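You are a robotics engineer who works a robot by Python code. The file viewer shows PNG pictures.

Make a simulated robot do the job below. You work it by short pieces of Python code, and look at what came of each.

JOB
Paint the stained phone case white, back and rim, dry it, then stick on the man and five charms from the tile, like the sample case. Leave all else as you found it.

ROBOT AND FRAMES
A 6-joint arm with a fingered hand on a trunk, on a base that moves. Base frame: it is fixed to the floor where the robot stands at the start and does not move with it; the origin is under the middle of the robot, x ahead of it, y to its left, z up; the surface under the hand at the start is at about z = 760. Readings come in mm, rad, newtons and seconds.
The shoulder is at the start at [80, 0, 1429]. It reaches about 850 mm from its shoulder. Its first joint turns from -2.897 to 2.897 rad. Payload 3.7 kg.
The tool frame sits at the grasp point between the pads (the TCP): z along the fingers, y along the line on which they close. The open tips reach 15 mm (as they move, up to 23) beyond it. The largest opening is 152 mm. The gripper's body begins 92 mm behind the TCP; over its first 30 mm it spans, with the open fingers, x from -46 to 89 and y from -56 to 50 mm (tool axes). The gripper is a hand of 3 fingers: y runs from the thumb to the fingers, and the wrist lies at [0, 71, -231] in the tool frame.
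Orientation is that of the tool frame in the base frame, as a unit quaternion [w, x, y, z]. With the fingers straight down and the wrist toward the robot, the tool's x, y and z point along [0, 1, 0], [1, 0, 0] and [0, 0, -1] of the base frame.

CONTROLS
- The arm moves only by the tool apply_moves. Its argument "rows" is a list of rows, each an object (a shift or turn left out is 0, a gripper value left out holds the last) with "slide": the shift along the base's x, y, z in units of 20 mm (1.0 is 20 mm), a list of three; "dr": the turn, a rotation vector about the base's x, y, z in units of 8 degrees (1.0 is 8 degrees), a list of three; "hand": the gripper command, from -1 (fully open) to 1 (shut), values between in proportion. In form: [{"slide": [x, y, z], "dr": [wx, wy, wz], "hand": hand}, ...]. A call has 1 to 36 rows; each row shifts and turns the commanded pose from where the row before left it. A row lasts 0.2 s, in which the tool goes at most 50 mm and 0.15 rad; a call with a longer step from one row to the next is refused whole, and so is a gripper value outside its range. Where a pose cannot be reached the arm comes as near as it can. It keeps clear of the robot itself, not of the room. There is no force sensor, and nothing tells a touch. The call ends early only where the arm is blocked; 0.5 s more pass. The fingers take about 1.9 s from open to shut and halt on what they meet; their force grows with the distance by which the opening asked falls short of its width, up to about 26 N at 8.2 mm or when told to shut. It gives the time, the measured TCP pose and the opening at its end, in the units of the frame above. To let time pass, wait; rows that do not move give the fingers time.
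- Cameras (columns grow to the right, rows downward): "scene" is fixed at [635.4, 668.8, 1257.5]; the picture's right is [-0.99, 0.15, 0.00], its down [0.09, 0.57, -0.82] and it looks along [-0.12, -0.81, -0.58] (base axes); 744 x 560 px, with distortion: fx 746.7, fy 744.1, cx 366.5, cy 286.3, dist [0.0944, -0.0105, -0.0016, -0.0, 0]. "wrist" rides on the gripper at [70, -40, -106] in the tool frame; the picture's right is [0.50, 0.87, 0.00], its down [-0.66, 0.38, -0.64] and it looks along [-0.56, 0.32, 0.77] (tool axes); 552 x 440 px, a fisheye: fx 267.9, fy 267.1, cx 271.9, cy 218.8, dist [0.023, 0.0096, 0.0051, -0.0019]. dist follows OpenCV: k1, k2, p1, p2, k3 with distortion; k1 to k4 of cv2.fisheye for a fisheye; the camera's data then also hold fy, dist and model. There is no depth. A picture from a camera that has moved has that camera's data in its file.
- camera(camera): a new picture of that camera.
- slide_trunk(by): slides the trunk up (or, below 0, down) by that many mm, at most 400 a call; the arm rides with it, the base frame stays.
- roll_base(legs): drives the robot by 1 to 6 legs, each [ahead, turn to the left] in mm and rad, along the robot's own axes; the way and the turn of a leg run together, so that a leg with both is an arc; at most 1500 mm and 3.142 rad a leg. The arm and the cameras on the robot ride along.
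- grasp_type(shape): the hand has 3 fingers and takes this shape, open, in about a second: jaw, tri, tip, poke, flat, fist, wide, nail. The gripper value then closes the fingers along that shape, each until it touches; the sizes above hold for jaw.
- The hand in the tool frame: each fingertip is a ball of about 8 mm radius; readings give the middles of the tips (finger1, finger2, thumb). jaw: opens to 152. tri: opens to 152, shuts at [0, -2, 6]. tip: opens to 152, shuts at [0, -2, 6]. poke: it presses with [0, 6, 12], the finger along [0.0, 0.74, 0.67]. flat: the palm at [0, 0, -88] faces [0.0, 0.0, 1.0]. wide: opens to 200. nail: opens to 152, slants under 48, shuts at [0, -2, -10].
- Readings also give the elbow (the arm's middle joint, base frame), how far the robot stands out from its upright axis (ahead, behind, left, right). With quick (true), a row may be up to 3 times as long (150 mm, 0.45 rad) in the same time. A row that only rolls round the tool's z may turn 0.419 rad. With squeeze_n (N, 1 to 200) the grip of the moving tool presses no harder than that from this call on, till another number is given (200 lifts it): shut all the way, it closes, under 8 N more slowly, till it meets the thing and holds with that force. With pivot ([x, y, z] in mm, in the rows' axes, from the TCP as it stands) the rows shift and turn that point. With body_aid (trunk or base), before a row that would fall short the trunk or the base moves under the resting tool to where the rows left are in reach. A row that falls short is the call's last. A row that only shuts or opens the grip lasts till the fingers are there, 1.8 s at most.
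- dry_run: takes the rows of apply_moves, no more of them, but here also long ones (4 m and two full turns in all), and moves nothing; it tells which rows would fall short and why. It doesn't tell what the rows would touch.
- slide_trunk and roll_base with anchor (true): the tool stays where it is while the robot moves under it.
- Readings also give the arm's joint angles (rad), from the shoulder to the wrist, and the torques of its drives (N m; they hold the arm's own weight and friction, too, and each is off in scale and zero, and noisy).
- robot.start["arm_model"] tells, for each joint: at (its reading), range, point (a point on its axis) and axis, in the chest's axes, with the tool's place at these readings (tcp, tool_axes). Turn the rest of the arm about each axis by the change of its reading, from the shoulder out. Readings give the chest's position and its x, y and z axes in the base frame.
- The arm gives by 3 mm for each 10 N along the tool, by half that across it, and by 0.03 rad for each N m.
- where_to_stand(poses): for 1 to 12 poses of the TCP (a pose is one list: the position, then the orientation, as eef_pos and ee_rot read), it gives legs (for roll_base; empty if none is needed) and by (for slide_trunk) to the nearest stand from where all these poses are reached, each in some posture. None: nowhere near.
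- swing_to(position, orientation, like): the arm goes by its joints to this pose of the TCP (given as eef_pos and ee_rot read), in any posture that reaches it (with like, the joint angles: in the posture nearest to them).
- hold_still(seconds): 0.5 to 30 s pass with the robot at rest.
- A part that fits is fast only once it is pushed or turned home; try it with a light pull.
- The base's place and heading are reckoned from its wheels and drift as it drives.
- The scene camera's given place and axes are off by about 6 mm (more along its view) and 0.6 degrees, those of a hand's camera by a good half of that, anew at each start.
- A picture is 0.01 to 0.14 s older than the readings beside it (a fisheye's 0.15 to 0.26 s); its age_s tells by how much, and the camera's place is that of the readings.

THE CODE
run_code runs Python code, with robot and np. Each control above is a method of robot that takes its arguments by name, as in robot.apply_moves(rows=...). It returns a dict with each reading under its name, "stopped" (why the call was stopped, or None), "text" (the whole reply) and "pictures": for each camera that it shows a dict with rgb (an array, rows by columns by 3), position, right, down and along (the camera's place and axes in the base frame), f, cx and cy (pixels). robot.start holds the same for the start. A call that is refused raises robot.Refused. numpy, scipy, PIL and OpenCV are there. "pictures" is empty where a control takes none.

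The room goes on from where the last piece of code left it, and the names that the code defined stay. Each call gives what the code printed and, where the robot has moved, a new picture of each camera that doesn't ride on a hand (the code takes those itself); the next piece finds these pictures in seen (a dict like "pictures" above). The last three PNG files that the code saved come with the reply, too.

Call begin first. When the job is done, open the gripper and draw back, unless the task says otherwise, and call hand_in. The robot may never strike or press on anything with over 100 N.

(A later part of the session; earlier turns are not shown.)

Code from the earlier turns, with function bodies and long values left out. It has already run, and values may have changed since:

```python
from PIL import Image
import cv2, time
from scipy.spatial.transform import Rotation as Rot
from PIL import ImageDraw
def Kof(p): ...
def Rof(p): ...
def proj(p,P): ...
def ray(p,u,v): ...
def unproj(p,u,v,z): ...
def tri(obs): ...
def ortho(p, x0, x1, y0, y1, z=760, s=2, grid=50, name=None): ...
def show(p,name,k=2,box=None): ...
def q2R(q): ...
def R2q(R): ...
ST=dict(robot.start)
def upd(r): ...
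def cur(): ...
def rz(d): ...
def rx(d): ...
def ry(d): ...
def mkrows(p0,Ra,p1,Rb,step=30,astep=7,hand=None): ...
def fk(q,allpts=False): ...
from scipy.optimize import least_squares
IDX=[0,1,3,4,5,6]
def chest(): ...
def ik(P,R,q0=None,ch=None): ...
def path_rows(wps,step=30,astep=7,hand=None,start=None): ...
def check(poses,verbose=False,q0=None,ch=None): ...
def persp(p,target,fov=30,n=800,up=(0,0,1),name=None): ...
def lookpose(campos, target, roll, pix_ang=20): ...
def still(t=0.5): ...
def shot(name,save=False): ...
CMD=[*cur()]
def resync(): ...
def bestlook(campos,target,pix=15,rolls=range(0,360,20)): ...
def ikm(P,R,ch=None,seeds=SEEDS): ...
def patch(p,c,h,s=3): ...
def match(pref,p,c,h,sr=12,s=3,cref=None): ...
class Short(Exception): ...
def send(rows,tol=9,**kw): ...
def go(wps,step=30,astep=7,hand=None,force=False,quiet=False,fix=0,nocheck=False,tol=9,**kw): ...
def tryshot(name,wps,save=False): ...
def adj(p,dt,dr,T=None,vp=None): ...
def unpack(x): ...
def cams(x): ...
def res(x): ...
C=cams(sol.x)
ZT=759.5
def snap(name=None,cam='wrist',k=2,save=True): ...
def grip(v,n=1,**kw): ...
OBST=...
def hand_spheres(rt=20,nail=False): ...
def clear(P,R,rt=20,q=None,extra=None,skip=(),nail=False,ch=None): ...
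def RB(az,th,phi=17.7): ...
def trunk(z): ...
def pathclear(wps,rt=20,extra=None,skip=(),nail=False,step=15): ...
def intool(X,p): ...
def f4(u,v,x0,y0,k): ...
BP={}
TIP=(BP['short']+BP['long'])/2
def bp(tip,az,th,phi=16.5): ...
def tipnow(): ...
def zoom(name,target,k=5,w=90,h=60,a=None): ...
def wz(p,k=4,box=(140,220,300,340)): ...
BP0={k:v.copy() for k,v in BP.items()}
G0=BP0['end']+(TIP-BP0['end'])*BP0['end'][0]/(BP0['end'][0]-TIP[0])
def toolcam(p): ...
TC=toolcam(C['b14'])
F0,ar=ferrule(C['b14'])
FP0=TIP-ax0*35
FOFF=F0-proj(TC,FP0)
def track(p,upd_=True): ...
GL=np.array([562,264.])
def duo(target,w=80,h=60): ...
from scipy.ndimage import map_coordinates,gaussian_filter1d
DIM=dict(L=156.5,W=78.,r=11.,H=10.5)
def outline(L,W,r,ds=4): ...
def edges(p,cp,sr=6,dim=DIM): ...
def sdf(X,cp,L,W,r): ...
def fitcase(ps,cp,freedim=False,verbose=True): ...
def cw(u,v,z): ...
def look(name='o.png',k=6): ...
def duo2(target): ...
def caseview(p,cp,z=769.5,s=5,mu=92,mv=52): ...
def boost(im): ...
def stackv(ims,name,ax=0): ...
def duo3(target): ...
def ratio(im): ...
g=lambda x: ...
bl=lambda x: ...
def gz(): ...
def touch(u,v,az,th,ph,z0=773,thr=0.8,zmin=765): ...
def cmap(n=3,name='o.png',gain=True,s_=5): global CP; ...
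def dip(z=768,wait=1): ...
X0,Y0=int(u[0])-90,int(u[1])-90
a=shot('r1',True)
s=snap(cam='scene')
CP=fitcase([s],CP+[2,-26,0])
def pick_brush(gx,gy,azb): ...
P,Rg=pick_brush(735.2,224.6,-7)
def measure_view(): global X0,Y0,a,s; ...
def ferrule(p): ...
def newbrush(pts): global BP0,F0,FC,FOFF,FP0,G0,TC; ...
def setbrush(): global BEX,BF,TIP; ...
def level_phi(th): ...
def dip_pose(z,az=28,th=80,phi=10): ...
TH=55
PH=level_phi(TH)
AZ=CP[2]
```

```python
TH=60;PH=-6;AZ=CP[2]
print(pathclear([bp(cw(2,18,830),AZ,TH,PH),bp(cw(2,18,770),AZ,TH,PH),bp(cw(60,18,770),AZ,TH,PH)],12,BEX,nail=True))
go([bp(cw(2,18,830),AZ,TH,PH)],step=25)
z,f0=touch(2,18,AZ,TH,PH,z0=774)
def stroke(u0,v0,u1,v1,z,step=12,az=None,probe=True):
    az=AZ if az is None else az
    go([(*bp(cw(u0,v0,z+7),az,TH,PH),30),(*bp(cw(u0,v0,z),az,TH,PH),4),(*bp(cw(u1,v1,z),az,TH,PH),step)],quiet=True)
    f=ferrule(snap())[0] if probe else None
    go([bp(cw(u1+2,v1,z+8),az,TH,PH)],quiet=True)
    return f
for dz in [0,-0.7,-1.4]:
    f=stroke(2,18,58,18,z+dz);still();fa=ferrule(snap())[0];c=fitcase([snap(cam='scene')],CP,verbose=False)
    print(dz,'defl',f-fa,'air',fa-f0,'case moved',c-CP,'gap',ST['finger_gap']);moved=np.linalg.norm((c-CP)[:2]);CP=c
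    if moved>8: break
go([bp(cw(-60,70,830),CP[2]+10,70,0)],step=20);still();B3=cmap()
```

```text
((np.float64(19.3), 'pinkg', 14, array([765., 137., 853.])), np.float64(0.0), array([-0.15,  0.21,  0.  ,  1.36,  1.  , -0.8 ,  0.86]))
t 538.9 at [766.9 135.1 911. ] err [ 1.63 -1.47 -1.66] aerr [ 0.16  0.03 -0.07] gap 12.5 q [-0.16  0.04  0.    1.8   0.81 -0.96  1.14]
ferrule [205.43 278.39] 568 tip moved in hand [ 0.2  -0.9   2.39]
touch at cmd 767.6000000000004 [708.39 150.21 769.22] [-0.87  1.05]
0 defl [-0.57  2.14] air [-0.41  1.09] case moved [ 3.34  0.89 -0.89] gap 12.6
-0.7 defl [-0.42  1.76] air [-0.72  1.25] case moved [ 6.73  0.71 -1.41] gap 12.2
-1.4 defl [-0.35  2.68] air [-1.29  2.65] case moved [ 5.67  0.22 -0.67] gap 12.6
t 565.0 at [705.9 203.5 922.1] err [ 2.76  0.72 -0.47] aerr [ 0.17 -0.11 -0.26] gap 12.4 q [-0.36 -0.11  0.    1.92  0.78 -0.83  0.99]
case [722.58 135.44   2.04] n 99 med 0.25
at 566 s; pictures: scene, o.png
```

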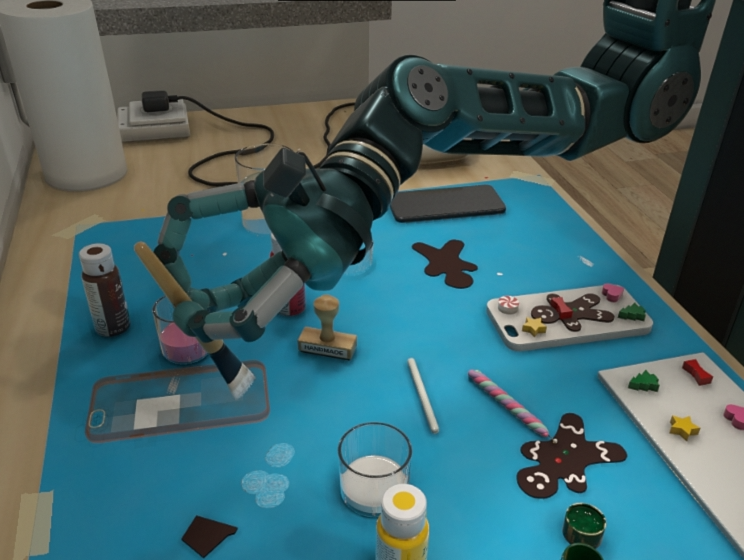

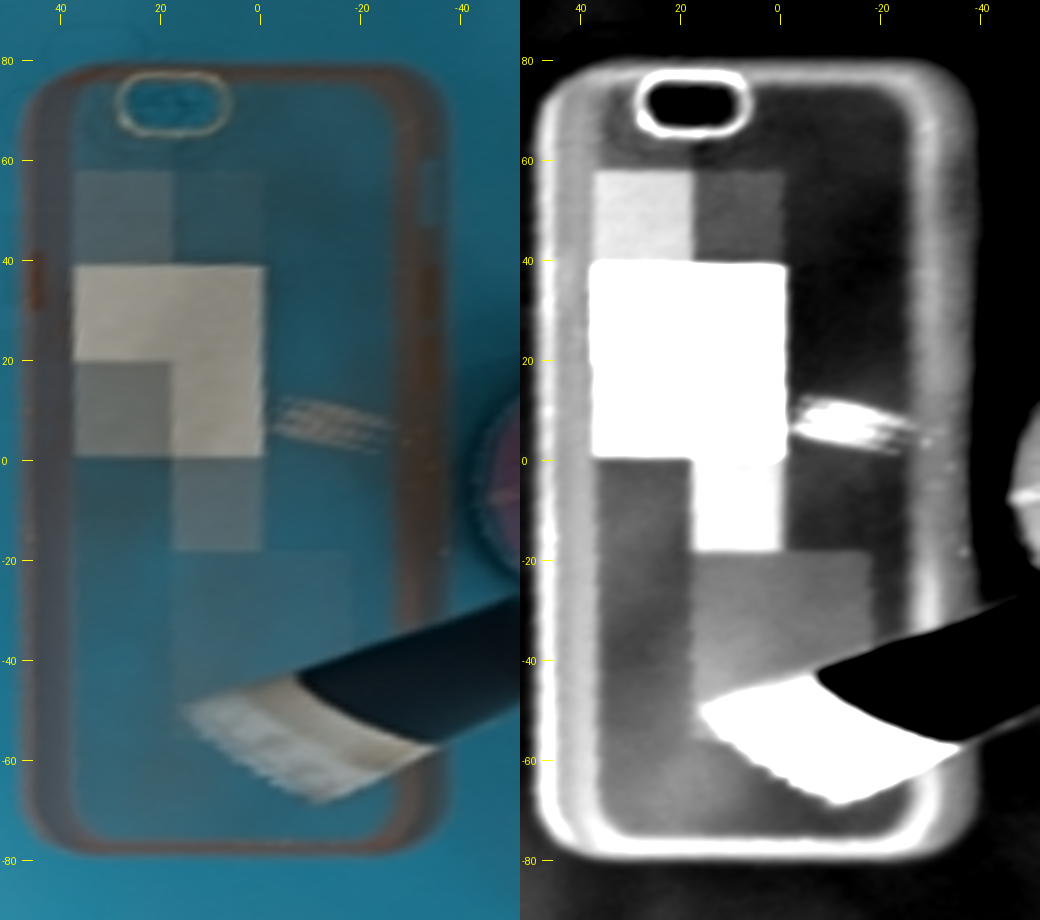

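```python
def relabel(al=0.3):
    p,R=cur();CMD[0]=CMD[0]+al*(p-CMD[0])
    CMD[1]=Rot.from_rotvec(al*Rot.from_matrix(R@CMD[1].T).as_rotvec()).as_matrix()@CMD[1]
def track(p,upd_=True,verbose=False):
    f,ar=ferrule(p)
    def rot(x): return Rot.from_rotvec([0,x[0],x[1]]).as_matrix()
    s_=least_squares(lambda x:proj(TC,G0+rot(x)@(FP0-G0))+FOFF-f,[0,0])
    Rr=rot(s_.x);new={k:G0+Rr@(v-G0) for k,v in BP0.items()}
    d=(new['short']+new['long'])/2-TIP
    if verbose: print('ferrule',f,ar,'tip moved in hand',d)
    if ar<400 or ar>800 or np.linalg.norm(d)>12: raise Exception('brush lost or moved: %s %s %s'%(f,ar,d))
    if upd_: BP.update(new);setbrush()
    return f
GAPMIN=11.6
def aircheck():
    global CP
    still();relabel();f=track(snap())
    if ST['finger_gap']<GAPMIN: raise Exception('grip is slipping: gap %.1f'%ST['finger_gap'])
    c=fitcase([snap(cam='scene')],CP,verbose=False);d=c-CP;CP=c
    return f,d
def dip(z=767.3,wait=1.5):
    t=tipnow()
    if t[2]<825: go([(CMD[0]+[0,0,830-t[2]],None)],step=20,quiet=True)
    go([dip_pose(830)],step=25,quiet=True);relabel()
    go([dip_pose(790),(*dip_pose(z),6)],step=12,quiet=True);still(wait)
    go([dip_pose(800),(*dip_pose(830),15)],step=8,quiet=True);relabel()
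def stroke(u0,v0,u1,v1,z,az,th,ph,step=12):
    B=lambda u,v,zz:bp(cw(u,v,zz),CP[2]+az,th,ph)
    if tipnow()[2]>800: go([B(u0,v0,825),B(u0,v0,z+10)],step=25,quiet=True)
    go([(*B(u0,v0,z+8),30),(*B(u0,v0,z),4),(*B(u1,v1,z),step)],quiet=True)
    f=ferrule(snap())[0]
    go([B(u1,v1,z+9)],step=5,quiet=True)
    fa,d=aircheck()
    print('t%.0f z %.1f defl'%(ST['t'],z),f-fa,'air',fa-F0,'moved',d,'gap',ST['finger_gap'])
    return (f-fa)[1],d
def park():
    t=tipnow()
    go([(CMD[0]+[0,0,max(0,830-t[2])+0.1],None),bp((600,240,835),20,75,8)],step=25,quiet=True);still();relabel()
dip();aircheck()
z=767.5
for k in range(3):
    df,d=stroke(-70,33,0,33,z,0,60,-6)
    z+=np.clip((df-2.3)*0.4,-0.8,0.8)
park();B=cmap()
```

```text
t580 z 767.5 defl [-0.32  1.39] air [-2.54  0.91] moved [ 8.9  -2.25 -1.64] gap 12.5
t584 z 767.1 defl [0.07 1.08] air [-2.98  2.73] moved [ 7.75 -3.7  -3.75] gap 12.3
t588 z 766.6 defl [-1.08  3.09] air [-3.32  2.26] moved [-1.27 -9.87 -7.87] gap 12.3
case [749.01 117.79 -12.94] n 40 med 0.32
at 592 s; pictures: scene, o.png
```

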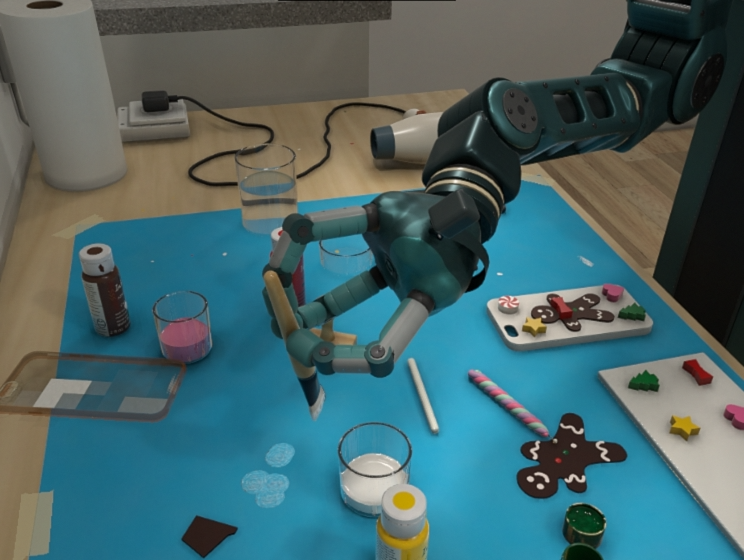

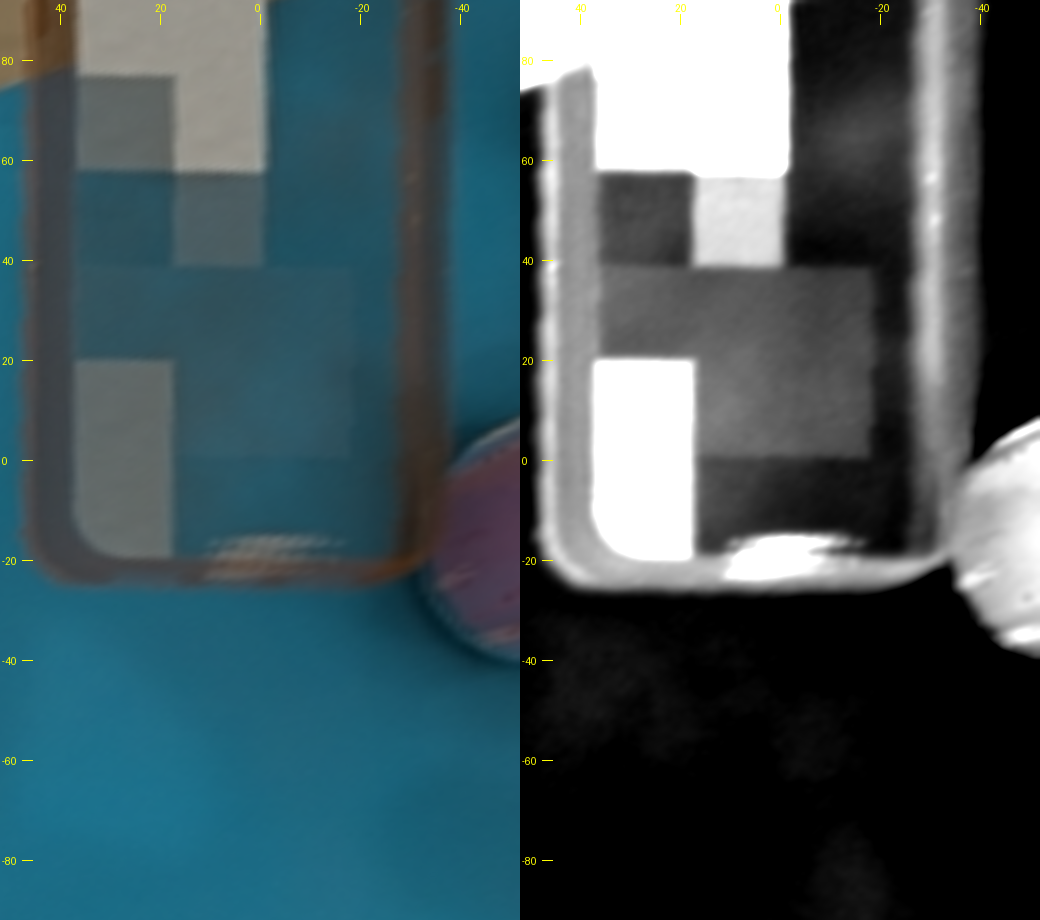

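```python
def edgemap(p):
    im=cv2.GaussianBlur(p['rgb'].astype(np.float32),(0,0),0.8);return im[...,0]/(im.sum(2)+1)
def casescore(p,red,cps):
    O=outline(DIM['L'],DIM['W'],DIM['r'],8);out=[]
    ca,sa=np.cos(np.radians(cps[:,2]))[:,None],np.sin(np.radians(cps[:,2]))[:,None]
    X=np.stack([O[:,0]*ca-O[:,1]*sa+cps[:,:1],O[:,0]*sa+O[:,1]*ca+cps[:,1:2]],-1)
    N=np.stack([O[:,2]*ca-O[:,3]*sa,O[:,2]*sa+O[:,3]*ca],-1)
    far=((p['position'][:2]-X)*N).sum(-1)<0;z=np.where(far,ZT+10.2,ZT+0.3)[...,None]
    def smp(t):
        uv=proj(p,np.concatenate([X+t*N,z],-1));return map_coordinates(red,[uv[...,1],uv[...,0]],order=1,mode='nearest')
    i,o=smp(-1.8),smp(2.5)
    w=np.where(np.abs(O[:,2])>0.2,2.,1.)
    return ((np.clip((i-o)/0.06,-0.5,1)*(o<0.16))*w).sum(1)/w.sum()
def findcase(ps,cp,ru=45,ra=20,verbose=True):
    G=np.array([(cp[0]+dx,cp[1]+dy,cp[2]+da) for dx in np.arange(-ru,ru+1,3) for dy in np.arange(-ru,ru+1,3) for da in np.arange(-ra,ra+1,2.5)])
    sc_=sum(casescore(p,edgemap(p),G) for p in ps)/len(ps);c=G[sc_.argmax()]
    c=np.array(c,float)
    for sr in [4,3]:
        E=np.vstack([edges(p,c,sr)[0] for p in ps])
        c=least_squares(lambda x:sdf(E,x,DIM['L'],DIM['W'],DIM['r']),c,loss='cauchy',f_scale=0.7).x
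    q=float(sum(casescore(p,edgemap(p),c[None])[0] for p in ps)/len(ps))
    if verbose: print('case',c,'score %.2f'%q)
    return c,q
t=time.time();s=snap(cam='scene');CP,q=findcase([s],np.array([800,105,-12.]));print(time.time()-t)
I=Image.fromarray(s['rgb']).crop((0,260,320,520)).resize((1280,1040),Image.LANCZOS);D=ImageDraw.Draw(I)
for o in outline(158,77.3,12):
    v=(proj(s,cw(o[0],o[1],770))-[0,260]+.5)*4;D.ellipse([v[0]-1.5,v[1]-1.5,v[0]+1.5,v[1]+1.5],fill=(255,0,0))
I.save('o.png')
for az in [20,35,50]:
    for ph in [0,12]:
        print(az,ph,pathclear([bp(cw(-50,5,830),az,60,ph),bp(cw(-50,5,767),az,60,ph),bp((675,195,767),az,60,ph)],12,BEX,nail=True))
```

```text
case [805.05 104.95 -12.94] score 0.51
2.9957993030548096
20 0 ((np.float64(24.0), 'pinkg', 14, array([804., 141., 851.])), np.float64(0.0), array([-0.24,  0.04,  0.  ,  1.58,  0.99, -1.  ,  0.69]))
20 12 ((np.float64(34.6), 'pinkg', 14, array([797., 161., 851.])), np.float64(0.0), array([-0.32,  0.05,  0.  ,  1.61,  0.81, -1.05,  0.69]))
35 0 ((np.float64(31.6), 'pinkg', 13, array([800., 155., 851.])), np.float64(0.0), array([-0.15,  0.13,  0.  ,  1.47,  1.09, -1.3 ,  0.48]))
35 12 ((np.float64(39.0), 'pinkg', 13, array([798., 164., 851.])), np.float64(0.0), array([-0.23,  0.12,  0.  ,  1.54,  0.94, -1.32,  0.44]))
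50 0 ((np.float64(37.1), 'pinkg', 13, array([791., 168., 851.])), np.float64(0.0), array([-0.1 ,  0.25,  0.  ,  1.31,  1.12, -1.56,  0.3 ]))
50 12 ((np.float64(42.1), 'pinkg', 13, array([785., 173., 851.])), np.float64(0.0), array([-0.17,  0.21,  0.  ,  1.41,  0.99, -1.57,  0.23]))
at 592 s; pictures: o.png
```

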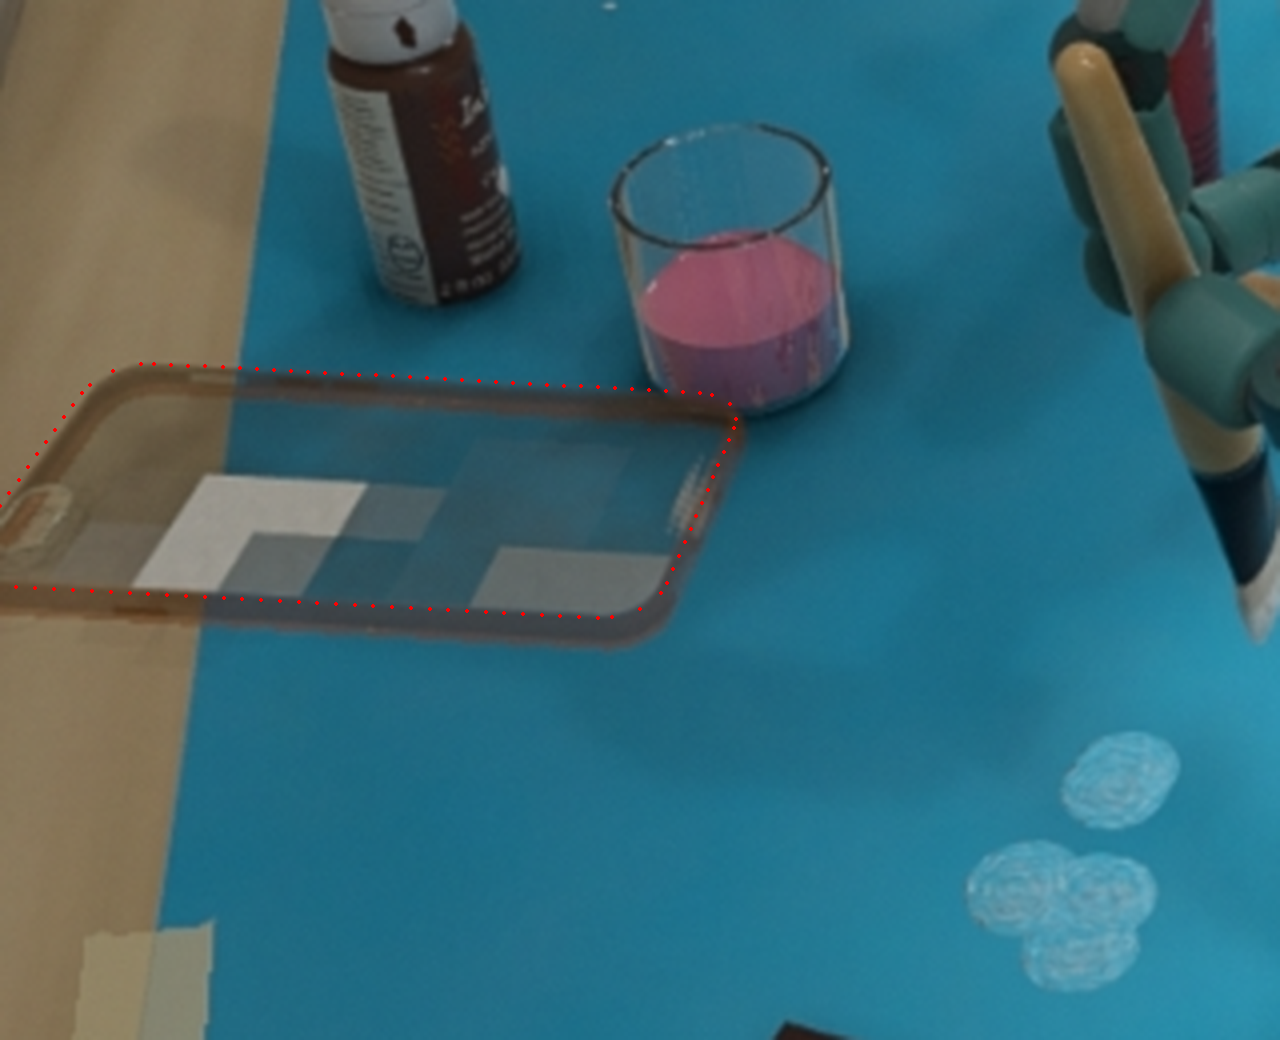

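```python
def aircheck(ru=30,ra=15):
    global CP
    still();relabel();f=track(snap())
    if ST['finger_gap']<GAPMIN: raise Exception('grip is slipping: gap %.1f'%ST['finger_gap'])
    c,q=findcase([snap(cam='scene')],CP,ru,ra,False);d=c-CP;CP=c
    if q<0.3: raise Exception('case not found well: %s %.2f'%(c,q))
    return f,d
def drag(u,v,dxy,z,az=50,th=60,ph=0,step=4):
    global CP
    p=cw(u,v,z);e=p+[dxy[0],dxy[1],0]
    if tipnow()[2]>800: go([bp(p+[0,0,55],az,th,ph),bp(p+[0,0,10],az,th,ph)],step=25,quiet=True)
    else: go([bp(p+[0,0,10],az,th,ph)],step=20,quiet=True)
    still();relabel();track(snap());
    go([(*bp(p,az,th,ph),3),(*bp(e,az,th,ph),step)],quiet=True);f=ferrule(snap())[0]
    go([bp(e+[0,0,12],az,th,ph)],step=5,quiet=True)
    old=CP.copy();CP=CP+[dxy[0]/2,dxy[1]/2,0];fa,d=aircheck(np.abs(dxy).max()/2+12)
    print('t%.0f defl'%ST['t'],f-fa,'air',fa-F0,'moved',CP-old,'now',CP,'gap',ST['finger_gap'])
drag(8,0,(-15,35),767.3)
```

```text
Traceback (most recent call last):
  File "code88", line 19, in <module>
    drag(8,0,(-15,35),767.3)
    ~~~~^^^^^^^^^^^^^^^^^^^^
  File "code88", line 12, in drag
    if tipnow()[2]>800: go([bp(p+[0,0,55],az,th,ph),bp(p+[0,0,10],az,th,ph)],step=25,quiet=True)
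                        ~~^^^^^^^^^^^^^^^^^^^^^^^^^^^^^^^^^^^^^^^^^^^^^^^^^^^^^^^^^^^^^^^^^^^^^^
  File "code31", line 9, in go
    if 'would fall short' in d and not force: raise Exception(d['would fall short'])
                                              ^^^^^^^^^^^^^^^^^^^^^^^^^^^^^^^^^^^^^^
Exception: row 12, 13 (row 12: the arm is stretched; short by 10.0 mm and 0.0 rad; the last pose is in reach with the trunk moved by -150.0 mm; with body_aid the robot looks for a place from which the rows are in reach)
at 592 s; pictures: scene
```

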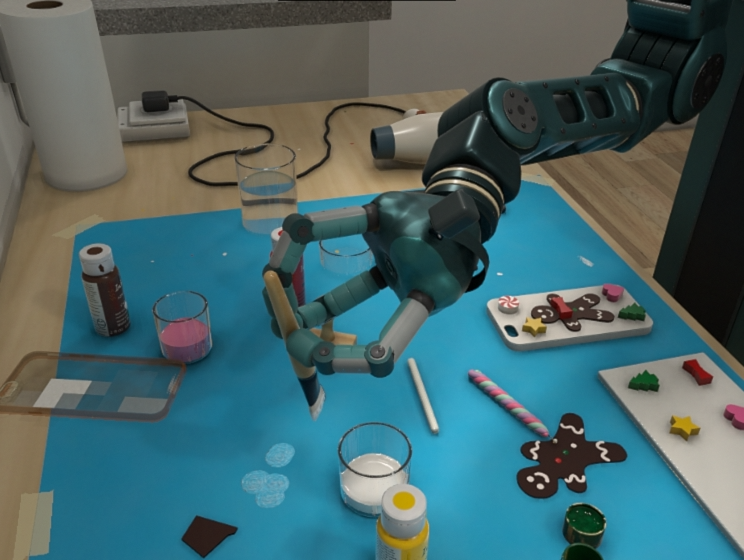

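```python
trunk(1290)
print(pathclear([bp(cw(8,0,822),45,60,0),bp(cw(8,0,767),45,60,0),bp(cw(8,0,767)+[-15,35,0],45,60,0)],12,BEX,nail=True))
drag(8,0,(-15,35),767.3,az=45)
```

```text
chest [189.8, -0.7, 1290.1] [631.5, 255.1, 932.2]
((np.float64(12.8), 'brown', 0, array([860., 137., 851.])), np.float64(0.0), array([ 0.03,  0.63,  0.  ,  0.83,  1.12, -1.56,  0.2 ]))
t601 defl [0.98 4.28] air [2.19 6.64] moved [-16.03  22.92   1.16] now [789.02 127.87 -11.78] gap 12.3
at 601 s; pictures: scene
```

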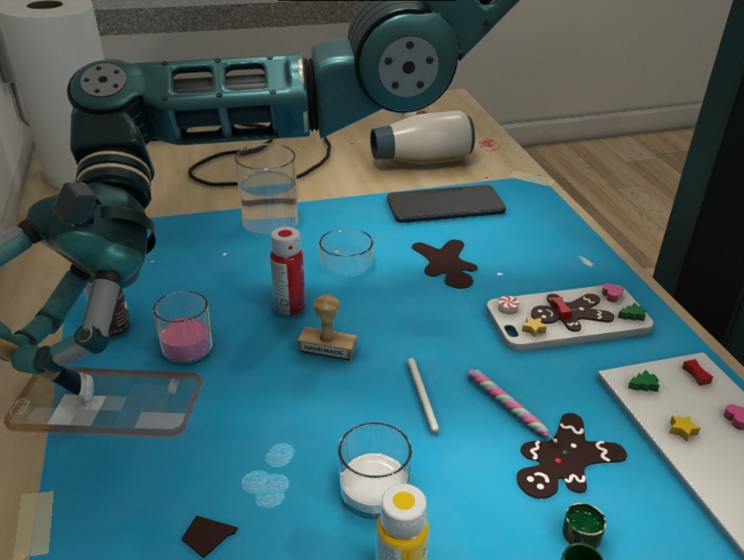

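```python
def corners(az,th,ph):
    R=RB(az,th,ph)@BF.T
    return np.array([R@(BP[k]-TIP) for k in ['short','long']])
def push(u,v,nu,nv,dist,az,th,gap=8,step=5,zlow=763.5,extra=(0,0)):
    # (u,v): point on the rim, (nu,nv): outward normal; pushes inward by dist
    global CP
    ph=level_phi(th);n=rz(CP[2])@np.array([nu,nv,0.]);cs=corners(az,th,ph)
    k=np.argmin(cs@n);lead=cs[k] if abs((cs[0]-cs[1])@n)>5 else np.zeros(3)
    p=cw(u,v,0)+n*(gap+3)-lead;p[2]=zlow-cs[:,2].min()
    e=p-n*(gap+dist)+rz(CP[2])@np.array([extra[0],extra[1],0.])
    up=np.array([0,0,1.]);t=tipnow()
    wp=[bp([t[0],t[1],max(t[2],785)],az,th,ph) if t[2]<800 else bp(p+up*62,az,th,ph),bp(p+up*20,az,th,ph),(*bp(p,az,th,ph),5),(*bp(e,az,th,ph),step)]
    if t[2]<784: go([(CMD[0]+[0,0,786-t[2]],None)],quiet=True)
    c=pathclear(wp,12,BEX,nail=True)
    if c[0][0]<6: raise Exception('too close %s'%(c,))
    go(wp,step=25,quiet=True);f=ferrule(snap())[0]
    go([bp(e+n*5,az,th,ph),bp(e+n*5+up*22,az,th,ph)],step=6,quiet=True)
    old=CP.copy();CP=CP+np.r_[-n[:2]*dist*0.7,0];fa,d=aircheck(dist*0.4+12,20)
    print('t%.0f defl'%ST['t'],f-fa,'air',fa-F0,'moved',CP-old,'now',CP,'gap',ST['finger_gap'],'clear',c[0][:2])
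push(18,-38.6,0,-1,35,15,75)
```

```text
Traceback (most recent call last):
  File "code90", line 21, in <module>
    push(18,-38.6,0,-1,35,15,75)
    ~~~~^^^^^^^^^^^^^^^^^^^^^^^^
  File "code90", line 16, in push
    if c[0][0]<6: raise Exception('too close %s'%(c,))
                  ^^^^^^^^^^^^^^^^^^^^^^^^^^^^^^^^^^^^
Exception: too close ((np.float64(-4.3), 'brown', 14, array([822.,  76., 880.])), np.float64(0.0), array([ 0.02,  0.21,  0.  ,  1.36,  1.24, -1.03,  0.22]))
at 602 s; pictures: scene
```

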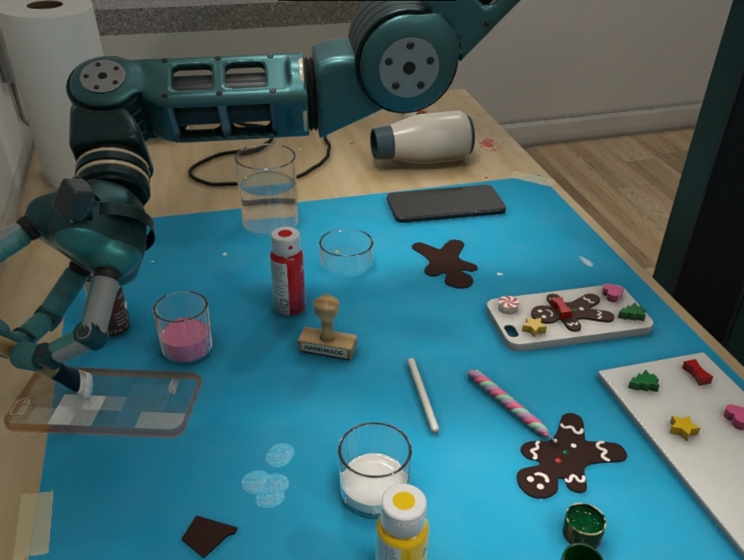

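```python
push(79,3,1,0,45,20,84)
push(79,0,1,0,30,30,80)
```

```text
Traceback (most recent call last):
  File "code91", line 2, in <module>
    push(79,3,1,0,45,20,84)
    ~~~~^^^^^^^^^^^^^^^^^^^
  File "code90", line 16, in push
    if c[0][0]<6: raise Exception('too close %s'%(c,))
                  ^^^^^^^^^^^^^^^^^^^^^^^^^^^^^^^^^^^^
Exception: too close ((np.float64(-12.7), 'red', 4, array([836., 146., 862.])), np.float64(0.0), array([-0.01,  0.26,  0.  ,  1.2 ,  1.34, -1.02, -0.15]))
at 602 s; pictures: none, as the robot has not moved
```

```python
def push_wps(u,v,nu,nv,dist,az,th,gap=8,step=5,zlow=763.5,extra=(0,0),dph=0):
    ph=level_phi(th)+dph;n=rz(CP[2])@np.array([nu,nv,0.]);cs=corners(az,th,ph)
    k=np.argmin(cs@n);lead=cs[k] if abs((cs[0]-cs[1])@n)>5 else np.zeros(3)
    p=cw(u,v,0)+n*(gap+3)-lead;p[2]=zlow-cs[:,2].min()
    e=p-n*(gap+dist)+rz(CP[2])@np.array([extra[0],extra[1],0.])
    return p,e,n,ph
def posture_scan(pts_fn,azs,ths):
    out=[]
    for az in azs:
        for th in ths:
            best=(1e9,);we=0;q=np.array(ST['joint angles'])
            for P,R in pts_fn(az,th):
                q,e=ik(P,R,q);we=max(we,e);c=clear(P,R,12,q,BEX,(),True)
                if c[0]<best[0]: best=c
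            out.append((az,th,float(best[0]),best[1],round(we,1),np.round(q[IDX],1)))
    return out
def f_(az,th):
    p,e,n,ph=push_wps(79,3,1,0,45,az,th);return [bp(p,az,th,ph),bp(e,az,th,ph)]
for o in posture_scan(f_,[-20,0,20,35],[68,74,80]): print(o)
```

```text
(-20, 68, -16.2, 'wall', np.float64(0.0), array([-0.3,  0.3,  1.3,  0.3, -0.3,  1.5]))
(-20, 74, -9.7, 'wall', np.float64(0.0), array([-0.3,  0.3,  1.2,  0.2, -0.3,  1.5]))
(-20, 80, -1.6, 'wall', np.float64(0.0), array([-0.4,  0.3,  1.2, -0.1, -0.2,  1.6]))
(0, 68, -19.7, 'wall', np.float64(0.0), array([-0.1,  0.3,  1.3,  1.1, -0.7,  0.6]))
(0, 74, -5.5, 'wall', np.float64(0.0), array([-0.2,  0.3,  1.3,  1.1, -0.6,  0.5]))
(0, 80, 9.6, 'wall', np.float64(0.0), array([-0.2,  0.2,  1.3,  1.1, -0.5,  0.3]))
(20, 68, -14.1, 'wall', np.float64(0.0), array([-0. ,  0.4,  1.1,  1.3, -1.1,  0.3]))
(20, 74, 5.8, 'wall', np.float64(0.0), array([-0. ,  0.4,  1.1,  1.3, -1.1,  0.2]))
(20, 80, 1.6, 'red', np.float64(0.0), array([-0. ,  0.3,  1.2,  1.3, -1.1, -0. ]))
(35, 68, -3.3, 'wall', np.float64(16.0), array([ 0.1,  0.9,  0. ,  1.4, -1.4, -0.4]))
(35, 74, 1.8, 'brown', np.float64(21.3), array([ 0.1,  0.9,  0. ,  1.4, -1.4, -0.6]))
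(35, 80, -6.9, 'brown', np.float64(24.3), array([ 0.1,  0.8,  0. ,  1.5, -1.4, -0.8]))
at 602 s; pictures: none, as the robot has not moved
```

```python
OBST['wall']=(924+5000*np.cos(np.radians(4)),100+5000*np.sin(np.radians(4)),5000,2000)
for o in posture_scan(f_,[-25,-12,0,8],[84,88,92]): print(o)
```

```text
(-25, 84, -8.1, 'wall', np.float64(2.2), array([-0.5,  0.3,  1.1, -1.1, -0.2,  2.5]))
(-25, 88, -2.9, 'wall', np.float64(0.0), array([-0.5,  0.3,  1. ,  1.7,  0.2, -0.3]))
(-25, 92, 1.2, 'wall', np.float64(0.0), array([-0.5,  0.4,  0.9,  1.4,  0.3, -0.1]))
(-12, 84, 1.0, 'wall', np.float64(0.0), array([-0.3,  0.2,  1.2,  0.8, -0.2,  0.6]))
(-12, 88, 8.9, 'wall', np.float64(0.0), array([-0.4,  0.2,  1.2,  0.8, -0.1,  0.4]))
(-12, 92, 5.2, 'stamp', np.float64(0.0), array([-0.4,  0.3,  1.1,  1.5, -0. , -0.3]))
(0, 84, 11.1, 'wall', np.float64(0.0), array([-0.2,  0.2,  1.2,  1.2, -0.5,  0.1]))
(0, 88, 9.3, 'stamp', np.float64(0.0), array([-0.3,  0.2,  1.2,  1.3, -0.4, -0.1]))
(0, 92, -3.9, 'stamp', np.float64(0.0), array([-0.3,  0.2,  1.2,  1.5, -0.4, -0.3]))
(8, 84, -0.5, 'red', np.float64(0.0), array([-0.2,  0.2,  1.2,  1.3, -0.7, -0. ]))
(8, 88, -6.6, 'red', np.float64(0.0), array([-0.2,  0.2,  1.2,  1.4, -0.6, -0.2]))
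(8, 92, -8.8, 'red', np.float64(0.0), array([-0.2,  0.2,  1.2,  1.5, -0.6, -0.4]))
at 602 s; pictures: none, as the robot has not moved
```

```python
def push(u,v,nu,nv,dist,az,th,gap=6,step=5,zlow=763.5,extra=(0,0),dph=0,minclear=6):
    global CP
    p,e,n,ph=push_wps(u,v,nu,nv,dist,az,th,gap,step,zlow,extra,dph)
    up=np.array([0,0,1.]);t=tipnow()
    if t[2]<784: go([(CMD[0]+[0,0,788-t[2]],None)],quiet=True);t=tipnow()
    mid=(t+p)/2;mid[2]=max(t[2],810)
    wp=[bp(mid,az,th,ph),bp(p+up*22,az,th,ph),(*bp(p,az,th,ph),5),(*bp(e,az,th,ph),step)]
    c=pathclear(wp,12,BEX,nail=True)
    if c[0][0]<minclear: raise Exception('too close %s'%(c,))
    go(wp[:2],step=25,quiet=True);still();relabel();track(snap())
    p,e,n,ph=push_wps(u,v,nu,nv,dist,az,th,gap,step,zlow,extra,dph)
    go([(*bp(p,az,th,ph),5),(*bp(e,az,th,ph),step)],quiet=True);f=ferrule(snap())[0]
    go([bp(e+n*5,az,th,ph),bp(e+n*5+up*22,az,th,ph)],step=6,quiet=True)
    old=CP.copy();CP=CP+np.r_[-n[:2]*dist*0.7,0];fa,d=aircheck(dist*0.4+12,20)
    print('t%.0f defl'%ST['t'],f-fa,'air',fa-F0,'moved',CP-old,'now',CP,'gap',ST['finger_gap'],'clear',c[0][:2])
push(79,2,1,0,45,0,85)
```

```text
Traceback (most recent call last):
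  File "code94", line 17, in <module>
    push(79,2,1,0,45,0,85)
    ~~~~^^^^^^^^^^^^^^^^^^
  File "code94", line 11, in push
    go(wp[:2],step=25,quiet=True);still();relabel();track(snap())
                                                    ~~~~~^^^^^^^^
  File "code86", line 12, in track
    if ar<400 or ar>800 or np.linalg.norm(d)>12: raise Exception('brush lost or moved: %s %s %s'%(f,ar,d))
                                                 ^^^^^^^^^^^^^^^^^^^^^^^^^^^^^^^^^^^^^^^^^^^^^^^^^^^^^^^^^
Exception: brush lost or moved: [211.15 287.51] 375 [-0.01  3.12  1.08]
at 605 s; pictures: scene
```

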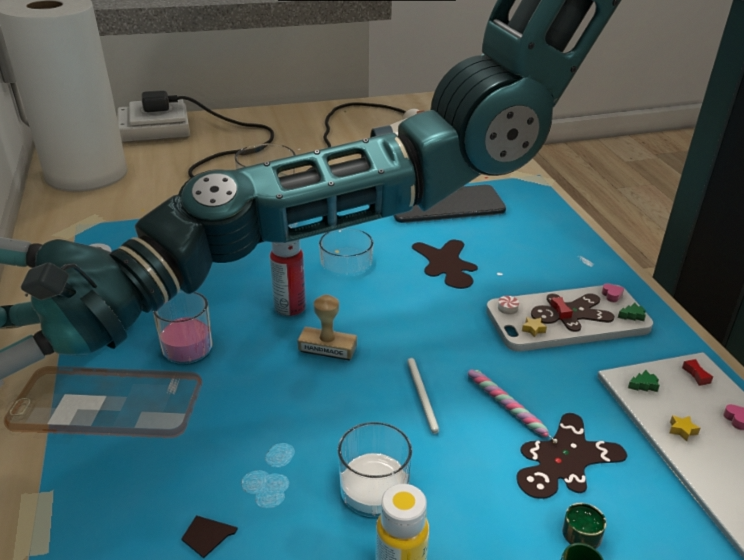

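```python
a=snap('x');print(ST['finger_gap'],ST['fingertips'])
stackv([wz(C['bm'],4,(150,90,360,340)),wz(a,4,(150,90,360,340))],'o2.png',1)
```

```text
11.8 [[8.6, 5.1, -12.8], [-6.4, 3.5, -10.1], [0.2, -20.3, -10.2]]
at 605 s; pictures: x.png, o2.png
```

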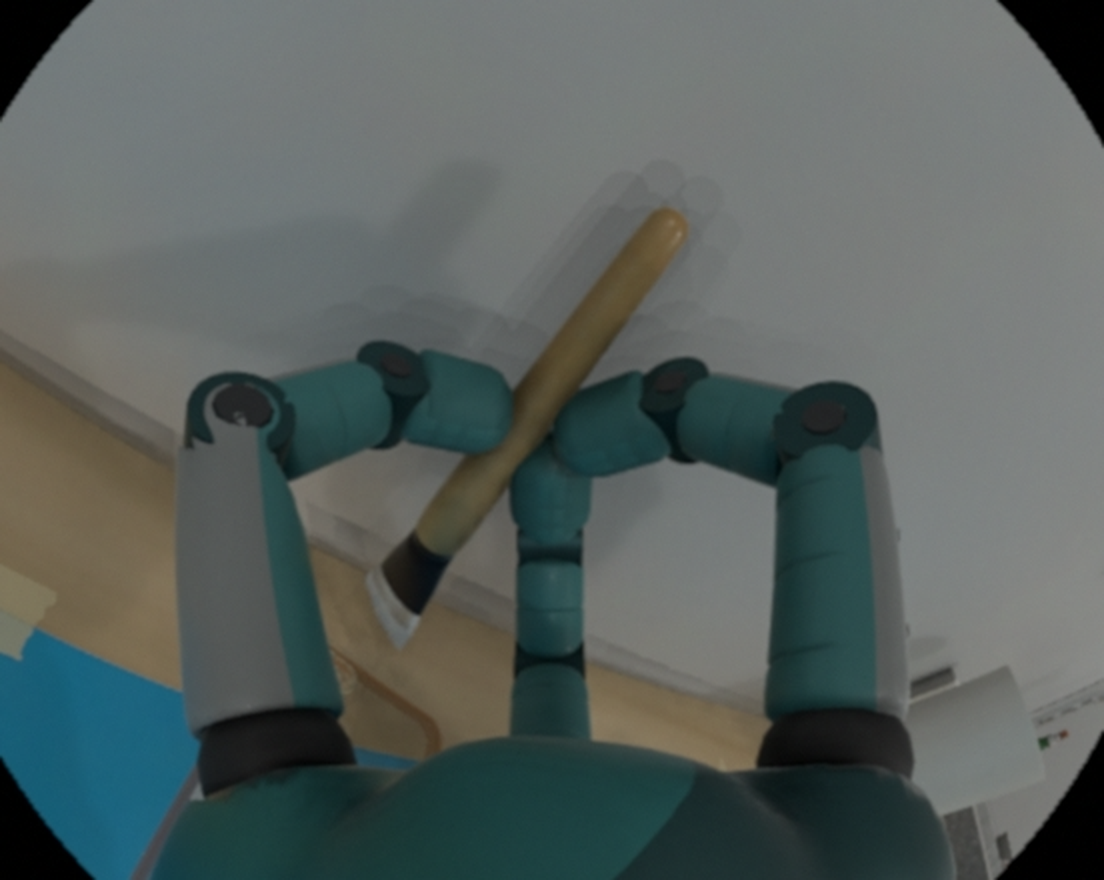

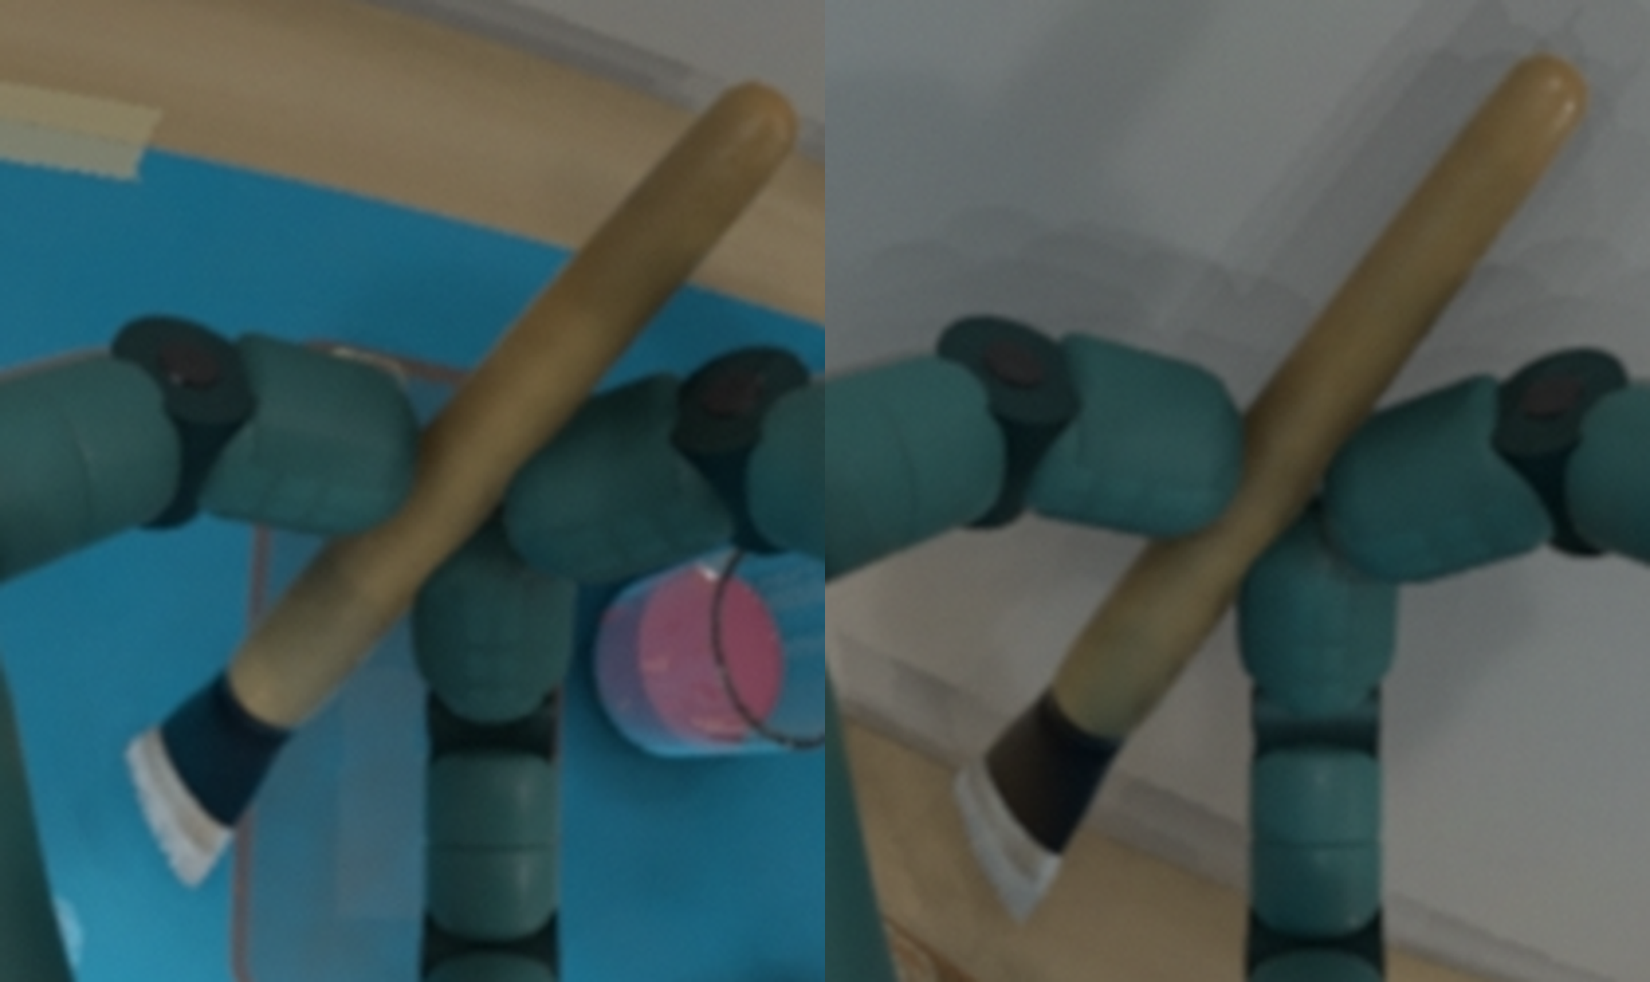

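```python
AZL=CP[2]+180
tipL=cw(-79-55+163,0,0);tipL[2]=779
print('tip target',tipL)
def bl(t,az,th): return bp(t,az,th,0)
wp=[bp((800,140,805),5,70,5),bl((745,140,800),30,55),bl((740,130,795),60,35),bl((745,125,795),90,20),bl((775,115,795),130,10),bl(tipL+[0,0,16],AZL,0),bl(tipL,AZL,0)]
rows,poses=path_rows(wp,20,6,start=(CMD[0],CMD[1]))
q=np.array(ST['joint angles'])
for i,(p,R) in enumerate(poses):
    q,e=ik(p,R,q)
    if i%3==0 or e>1: print(i,p,np.round(q[IDX],2),round(e,1),clear(p,R,12,q,BEX,(),True))
```

```text
tip target [817.41 121.95 779.  ]
0 [886.1  142.43 887.8 ] [-0.18  0.31  1.25  1.09 -0.6   0.29] 0.0 (np.float64(27.4), 'wall', 27)
3 [841.79 142.96 898.21] [-0.15  0.21  1.56  0.92 -0.85  0.75] 0.0 (np.float64(61.7), 'wall', 27)
6 [820.01 155.51 886.58] [-0.06  0.26  1.56  1.01 -1.23  0.75] 0.0 (np.float64(61.8), 'pinkg', 14)
9 [803.25 170.05 873.53] [-0.03  0.39  1.43  1.04 -1.54  0.73] 0.0 (np.float64(55.9), 'pinkg', 22)
12 [796.49 188.57 857.66] [-0.06  0.58  1.15  0.96 -1.77  0.64] 0.0 (np.float64(54.1), 'pinkg', 22)
15 [785.76 204.58 843.  ] [-0.12  0.79  0.77  0.81 -1.89  0.45] 0.0 (np.float64(53.6), 'pinkg', 22)
18 [767.05 215.58 830.8 ] [-0.2   1.05  0.24  0.58 -1.82  0.17] 2.0 (np.float64(46.8), 'wall', 4)
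19 [760.81 219.24 826.74] [-0.22  1.05  0.24  0.52 -1.84  0.14] 7.2 (np.float64(40.5), 'wall', 4)
20 [754.57 222.91 822.67] [-0.25  1.05  0.24  0.45 -1.86  0.11] 12.2 (np.float64(35.5), 'wall', 4)
21 [749.24 219.45 820.18] [-0.27  1.05  0.24  0.38 -1.89  0.04] 13.7 (np.float64(34.7), 'wall', 4)
22 [743.91 215.99 817.69] [-0.29  1.05  0.24  0.31 -1.91 -0.03] 14.7 (np.float64(35.2), 'wall', 4)
23 [738.58 212.53 815.21] [-0.3   1.05  0.24  0.23 -1.92 -0.1 ] 15.2 (np.float64(37.0), 'wall', 4)
24 [733.25 209.07 812.72] [-0.32  1.05  0.24  0.15 -1.93 -0.18] 15.1 (np.float64(40.3), 'wall', 4)
25 [727.92 205.61 810.23] [-0.34  1.05  0.24  0.08 -1.94 -0.25] 14.5 (np.float64(44.9), 'pinkg', 22)
26 [722.59 202.15 807.74] [-0.36  1.05  0.24 -0.   -1.94 -0.33] 13.4 (np.float64(45.1), 'pinkg', 22)
27 [717.26 198.7  805.25] [-0.38  1.04  0.24 -0.08 -1.94 -0.4 ] 11.8 (np.float64(45.9), 'pinkg', 22)
28 [717.66 192.03 802.72] [-0.39  1.04  0.24 -0.15 -1.92 -0.48] 9.5 (np.float64(46.9), 'pinkg', 22)
29 [718.06 185.36 800.18] [-0.4   1.03  0.24 -0.22 -1.9  -0.55] 6.6 (np.float64(48.6), 'pinkg', 22)
30 [718.45 178.7  797.65] [-0.41  1.03  0.24 -0.29 -1.87 -0.63] 3.2 (np.float64(43.7), 'pinkg', 19)
32 [719.24 165.36 792.58] [-0.43  1.1   0.03 -0.42 -1.7  -0.72] 3.1 (np.float64(25.3), 'pinkg', 19)
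33 [719.64 158.7  790.05] [-0.44  1.09  0.03 -0.48 -1.66 -0.78] 8.0 (np.float64(16.7), 'pinkg', 19)
34 [720.03 152.03 787.52] [-0.45  1.08  0.03 -0.54 -1.63 -0.83] 13.2 (np.float64(8.5), 'pinkg', 19)
35 [720.03 152.03 771.52] [-0.45  1.05  0.03 -0.54 -1.59 -0.81] 8.3 (np.float64(6.8), 'pinkg', 19)
at 605 s; pictures: none, as the robot has not moved
```

```python
def ferrule(p):
    im=cv2.GaussianBlur(p['rgb'].astype(np.float32),(0,0),0.7)
    c=np.round(FC).astype(int);x0,y0=c[0]-32,c[1]-38
    sub=im[y0:y0+78,x0:x0+68];v=sub.sum(2)
    ref=np.percentile(v,3)
    m=((v<ref+45)).astype(np.uint8)
    m=cv2.morphologyEx(m,cv2.MORPH_OPEN,np.ones((5,5),np.uint8))
    n,lab,stt,cen=cv2.connectedComponentsWithStats(m)
    i=1+np.argmin(np.linalg.norm(cen[1:]-[32,38],axis=1)-0.03*stt[1:,4])
    return cen[i]+[x0,y0],stt[i,4]
go([bp((800,140,800),5,70,5),bl((745,145,788),30,50)],step=20,astep=5);print(ST['finger_gap'])
grip(1,1,squeeze_n=7);still();print(ST['finger_gap'],ST['fingertips'],ferrule(snap()))
tipL=cw(-79-55+163,14,779)
for cz in [1250,1220]:
    ch=(np.array([190,0,cz],float),np.eye(3))
    wp=[bl((735,130,790),60,35),bl((735,120,790),90,20),bl((765,125,790),130,10),bl(tipL+[0,0,14],AZL,0),bl(tipL,AZL,0)]
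    rows,poses=path_rows(wp,20,6,start=(CMD[0],CMD[1]));q=np.array(ST['joint angles']);print(cz)
    for i,(p,R) in enumerate(poses):
        q,e=ik(p,R,q,ch)
        if i%4==0 or e>1 or i==len(poses)-1: print(i,p,np.round(q[IDX],2),round(e,1),clear(p,R,12,q,BEX,(),True,ch))
```

```text
t 607.6 at [809.6 172.7 862.4] err [-1.63  0.51  1.48] aerr [-0.08  0.19 -0.14] gap 12.3 q [-0.06  0.38  0.    1.41  1.   -1.45  0.8 ]
12.3
12.1 [[8.6, 5.1, -12.8], [-6.4, 3.5, -10.1], [0.2, -20.3, -10.2]] (array([206.14, 285.43]), np.int32(631))
1250
0 [807.19 176.98 857.78] [-0.05  0.45  1.47  1.   -1.62  0.88] 0.0 (np.float64(55.9), 'pinkg', 14)
4 [791.03 196.13 845.21] [-0.08  0.65  1.15  0.95 -1.91  0.71] 0.0 (np.float64(54.4), 'pinkg', 22)
7 [772.85 206.58 833.94] [-0.14  0.82  0.82  0.79 -2.01  0.49] 8.8 (np.float64(49.1), 'pinkg', 22)
8 [765.78 209.41 829.87] [-0.16  0.93  0.6   0.7  -2.01  0.37] 11.4 (np.float64(47.7), 'pinkg', 22)
9 [758.71 212.24 825.8 ] [-0.19  0.99  0.47  0.62 -2.01  0.28] 9.8 (np.float64(46.8), 'wall', 33)
10 [751.64 215.08 821.74] [-0.22  1.04  0.38  0.54 -2.01  0.21] 6.5 (np.float64(45.7), 'wall', 33)
11 [744.57 217.91 817.67] [-0.25  1.07  0.31  0.47 -2.01  0.16] 2.7 (np.float64(45.7), 'wall', 4)
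12 [739.24 216.59 815.18] [-0.27  1.09  0.27  0.39 -2.01  0.07] 1.1 (np.float64(44.8), 'wall', 4)
14 [728.58 213.96 810.21] [-0.31  1.12  0.21  0.24 -2.01 -0.09] 1.2 (np.float64(44.6), 'pinkg', 22)
15 [723.25 212.64 807.72] [-0.33  1.12  0.19  0.16 -2.01 -0.17] 1.6 (np.float64(45.2), 'pinkg', 22)
16 [717.92 211.33 805.23] [-0.35  1.12  0.18  0.09 -2.01 -0.24] 1.5 (np.float64(46.6), 'pinkg', 22)
20 [711.73 196.42 796.04] [-0.42  1.17  0.03 -0.21 -1.88 -0.53] 1.6 (np.float64(54.7), 'pinkg', 22)
21 [713.96 190.28 793.94] [-0.43  1.17  0.03 -0.28 -1.85 -0.6 ] 4.0 (np.float64(54.7), 'pinkg', 19)
22 [716.2  184.15 791.83] [-0.44  1.16  0.03 -0.35 -1.82 -0.67] 7.0 (np.float64(45.4), 'pinkg', 19)
23 [718.43 178.01 789.73] [-0.45  1.16  0.03 -0.41 -1.79 -0.73] 10.5 (np.float64(36.5), 'pinkg', 19)
24 [720.66 171.87 787.62] [-0.46  1.15  0.03 -0.47 -1.75 -0.8 ] 14.5 (np.float64(28.2), 'pinkg', 19)
25 [722.89 165.73 785.52] [-0.46  1.14  0.03 -0.53 -1.72 -0.86] 19.0 (np.float64(20.5), 'pinkg', 19)
26 [722.89 165.73 771.52] [-0.46  1.12  0.03 -0.53 -1.68 -0.84] 15.3 (np.float64(19.8), 'pinkg', 19)
1220
0 [807.19 176.98 857.78] [-0.05  0.47  1.55  1.01 -1.67  0.96] 0.0 (np.float64(55.9), 'pinkg', 14)
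4 [791.03 196.13 845.21] [-0.08  0.67  1.24  0.98 -1.97  0.8 ] 0.0 (np.float64(54.4), 'pinkg', 22)
5 [786.99 200.91 842.07] [-0.1   0.72  1.13  0.95 -2.01  0.74] 3.4 (np.float64(54.0), 'pinkg', 22)
6 [779.92 203.75 838.  ] [-0.12  0.76  1.04  0.9  -2.01  0.66] 15.9 (np.float64(51.2), 'pinkg', 22)
7 [772.85 206.58 833.94] [-0.14  0.95  0.63  0.79 -2.01  0.46] 24.5 (np.float64(44.9), 'wall', 33)
8 [765.78 209.41 829.87] [-0.16  1.07  0.39  0.69 -2.01  0.32] 22.5 (np.float64(33.9), 'wall', 33)
9 [758.71 212.24 825.8 ] [-0.19  1.12  0.29  0.61 -2.01  0.25] 18.5 (np.float64(32.9), 'wall', 33)
10 [751.64 215.08 821.74] [-0.22  1.24  0.03  0.51 -1.91  0.13] 12.0 (np.float64(37.2), 'wall', 33)
11 [744.57 217.91 817.67] [-0.25  1.24  0.03  0.45 -1.93  0.1 ] 7.5 (np.float64(39.9), 'wall', 33)
12 [739.24 216.59 815.18] [-0.26  1.24  0.03  0.38 -1.95  0.03] 5.7 (np.float64(41.8), 'wall', 33)
13 [733.91 215.28 812.69] [-0.29  1.24  0.03  0.31 -1.96 -0.03] 4.3 (np.float64(44.3), 'wall', 33)
14 [728.58 213.96 810.21] [-0.31  1.24  0.03  0.23 -1.98 -0.11] 3.4 (np.float64(44.6), 'pinkg', 22)
15 [723.25 212.64 807.72] [-0.33  1.24  0.03  0.16 -1.99 -0.18] 3.0 (np.float64(45.2), 'pinkg', 22)
16 [717.92 211.33 805.23] [-0.35  1.23  0.03  0.08 -1.99 -0.25] 3.2 (np.float64(46.6), 'pinkg', 22)
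17 [712.59 210.01 802.74] [-0.38  1.23  0.03  0.01 -1.99 -0.32] 3.9 (np.float64(48.7), 'pinkg', 22)
18 [707.26 208.7  800.25] [-0.4   1.23  0.03 -0.06 -1.99 -0.39] 5.1 (np.float64(51.4), 'pinkg', 22)
19 [709.5  202.56 798.15] [-0.41  1.22  0.03 -0.14 -1.97 -0.47] 6.4 (np.float64(52.5), 'pinkg', 22)
20 [711.73 196.42 796.04] [-0.42  1.22  0.03 -0.21 -1.95 -0.54] 8.3 (np.float64(54.7), 'pinkg', 22)
21 [713.96 190.28 793.94] [-0.43  1.22  0.03 -0.29 -1.92 -0.62] 10.8 (np.float64(54.7), 'pinkg', 19)
22 [716.2  184.15 791.83] [-0.44  1.21  0.03 -0.35 -1.89 -0.69] 13.9 (np.float64(45.4), 'pinkg', 19)
23 [718.43 178.01 789.73] [-0.45  1.2   0.03 -0.42 -1.86 -0.76] 17.5 (np.float64(36.5), 'pinkg', 19)
24 [720.66 171.87 787.62] [-0.46  1.2   0.03 -0.48 -1.82 -0.83] 21.7 (np.float64(28.2), 'pinkg', 19)
25 [722.89 165.73 785.52] [-0.46  1.19  0.03 -0.54 -1.78 -0.89] 26.3 (np.float64(20.5), 'pinkg', 19)
26 [722.89 165.73 771.52] [-0.46  1.17  0.03 -0.53 -1.75 -0.87] 23.0 (np.float64(19.8), 'pinkg', 19)
at 609 s; pictures: scene
```

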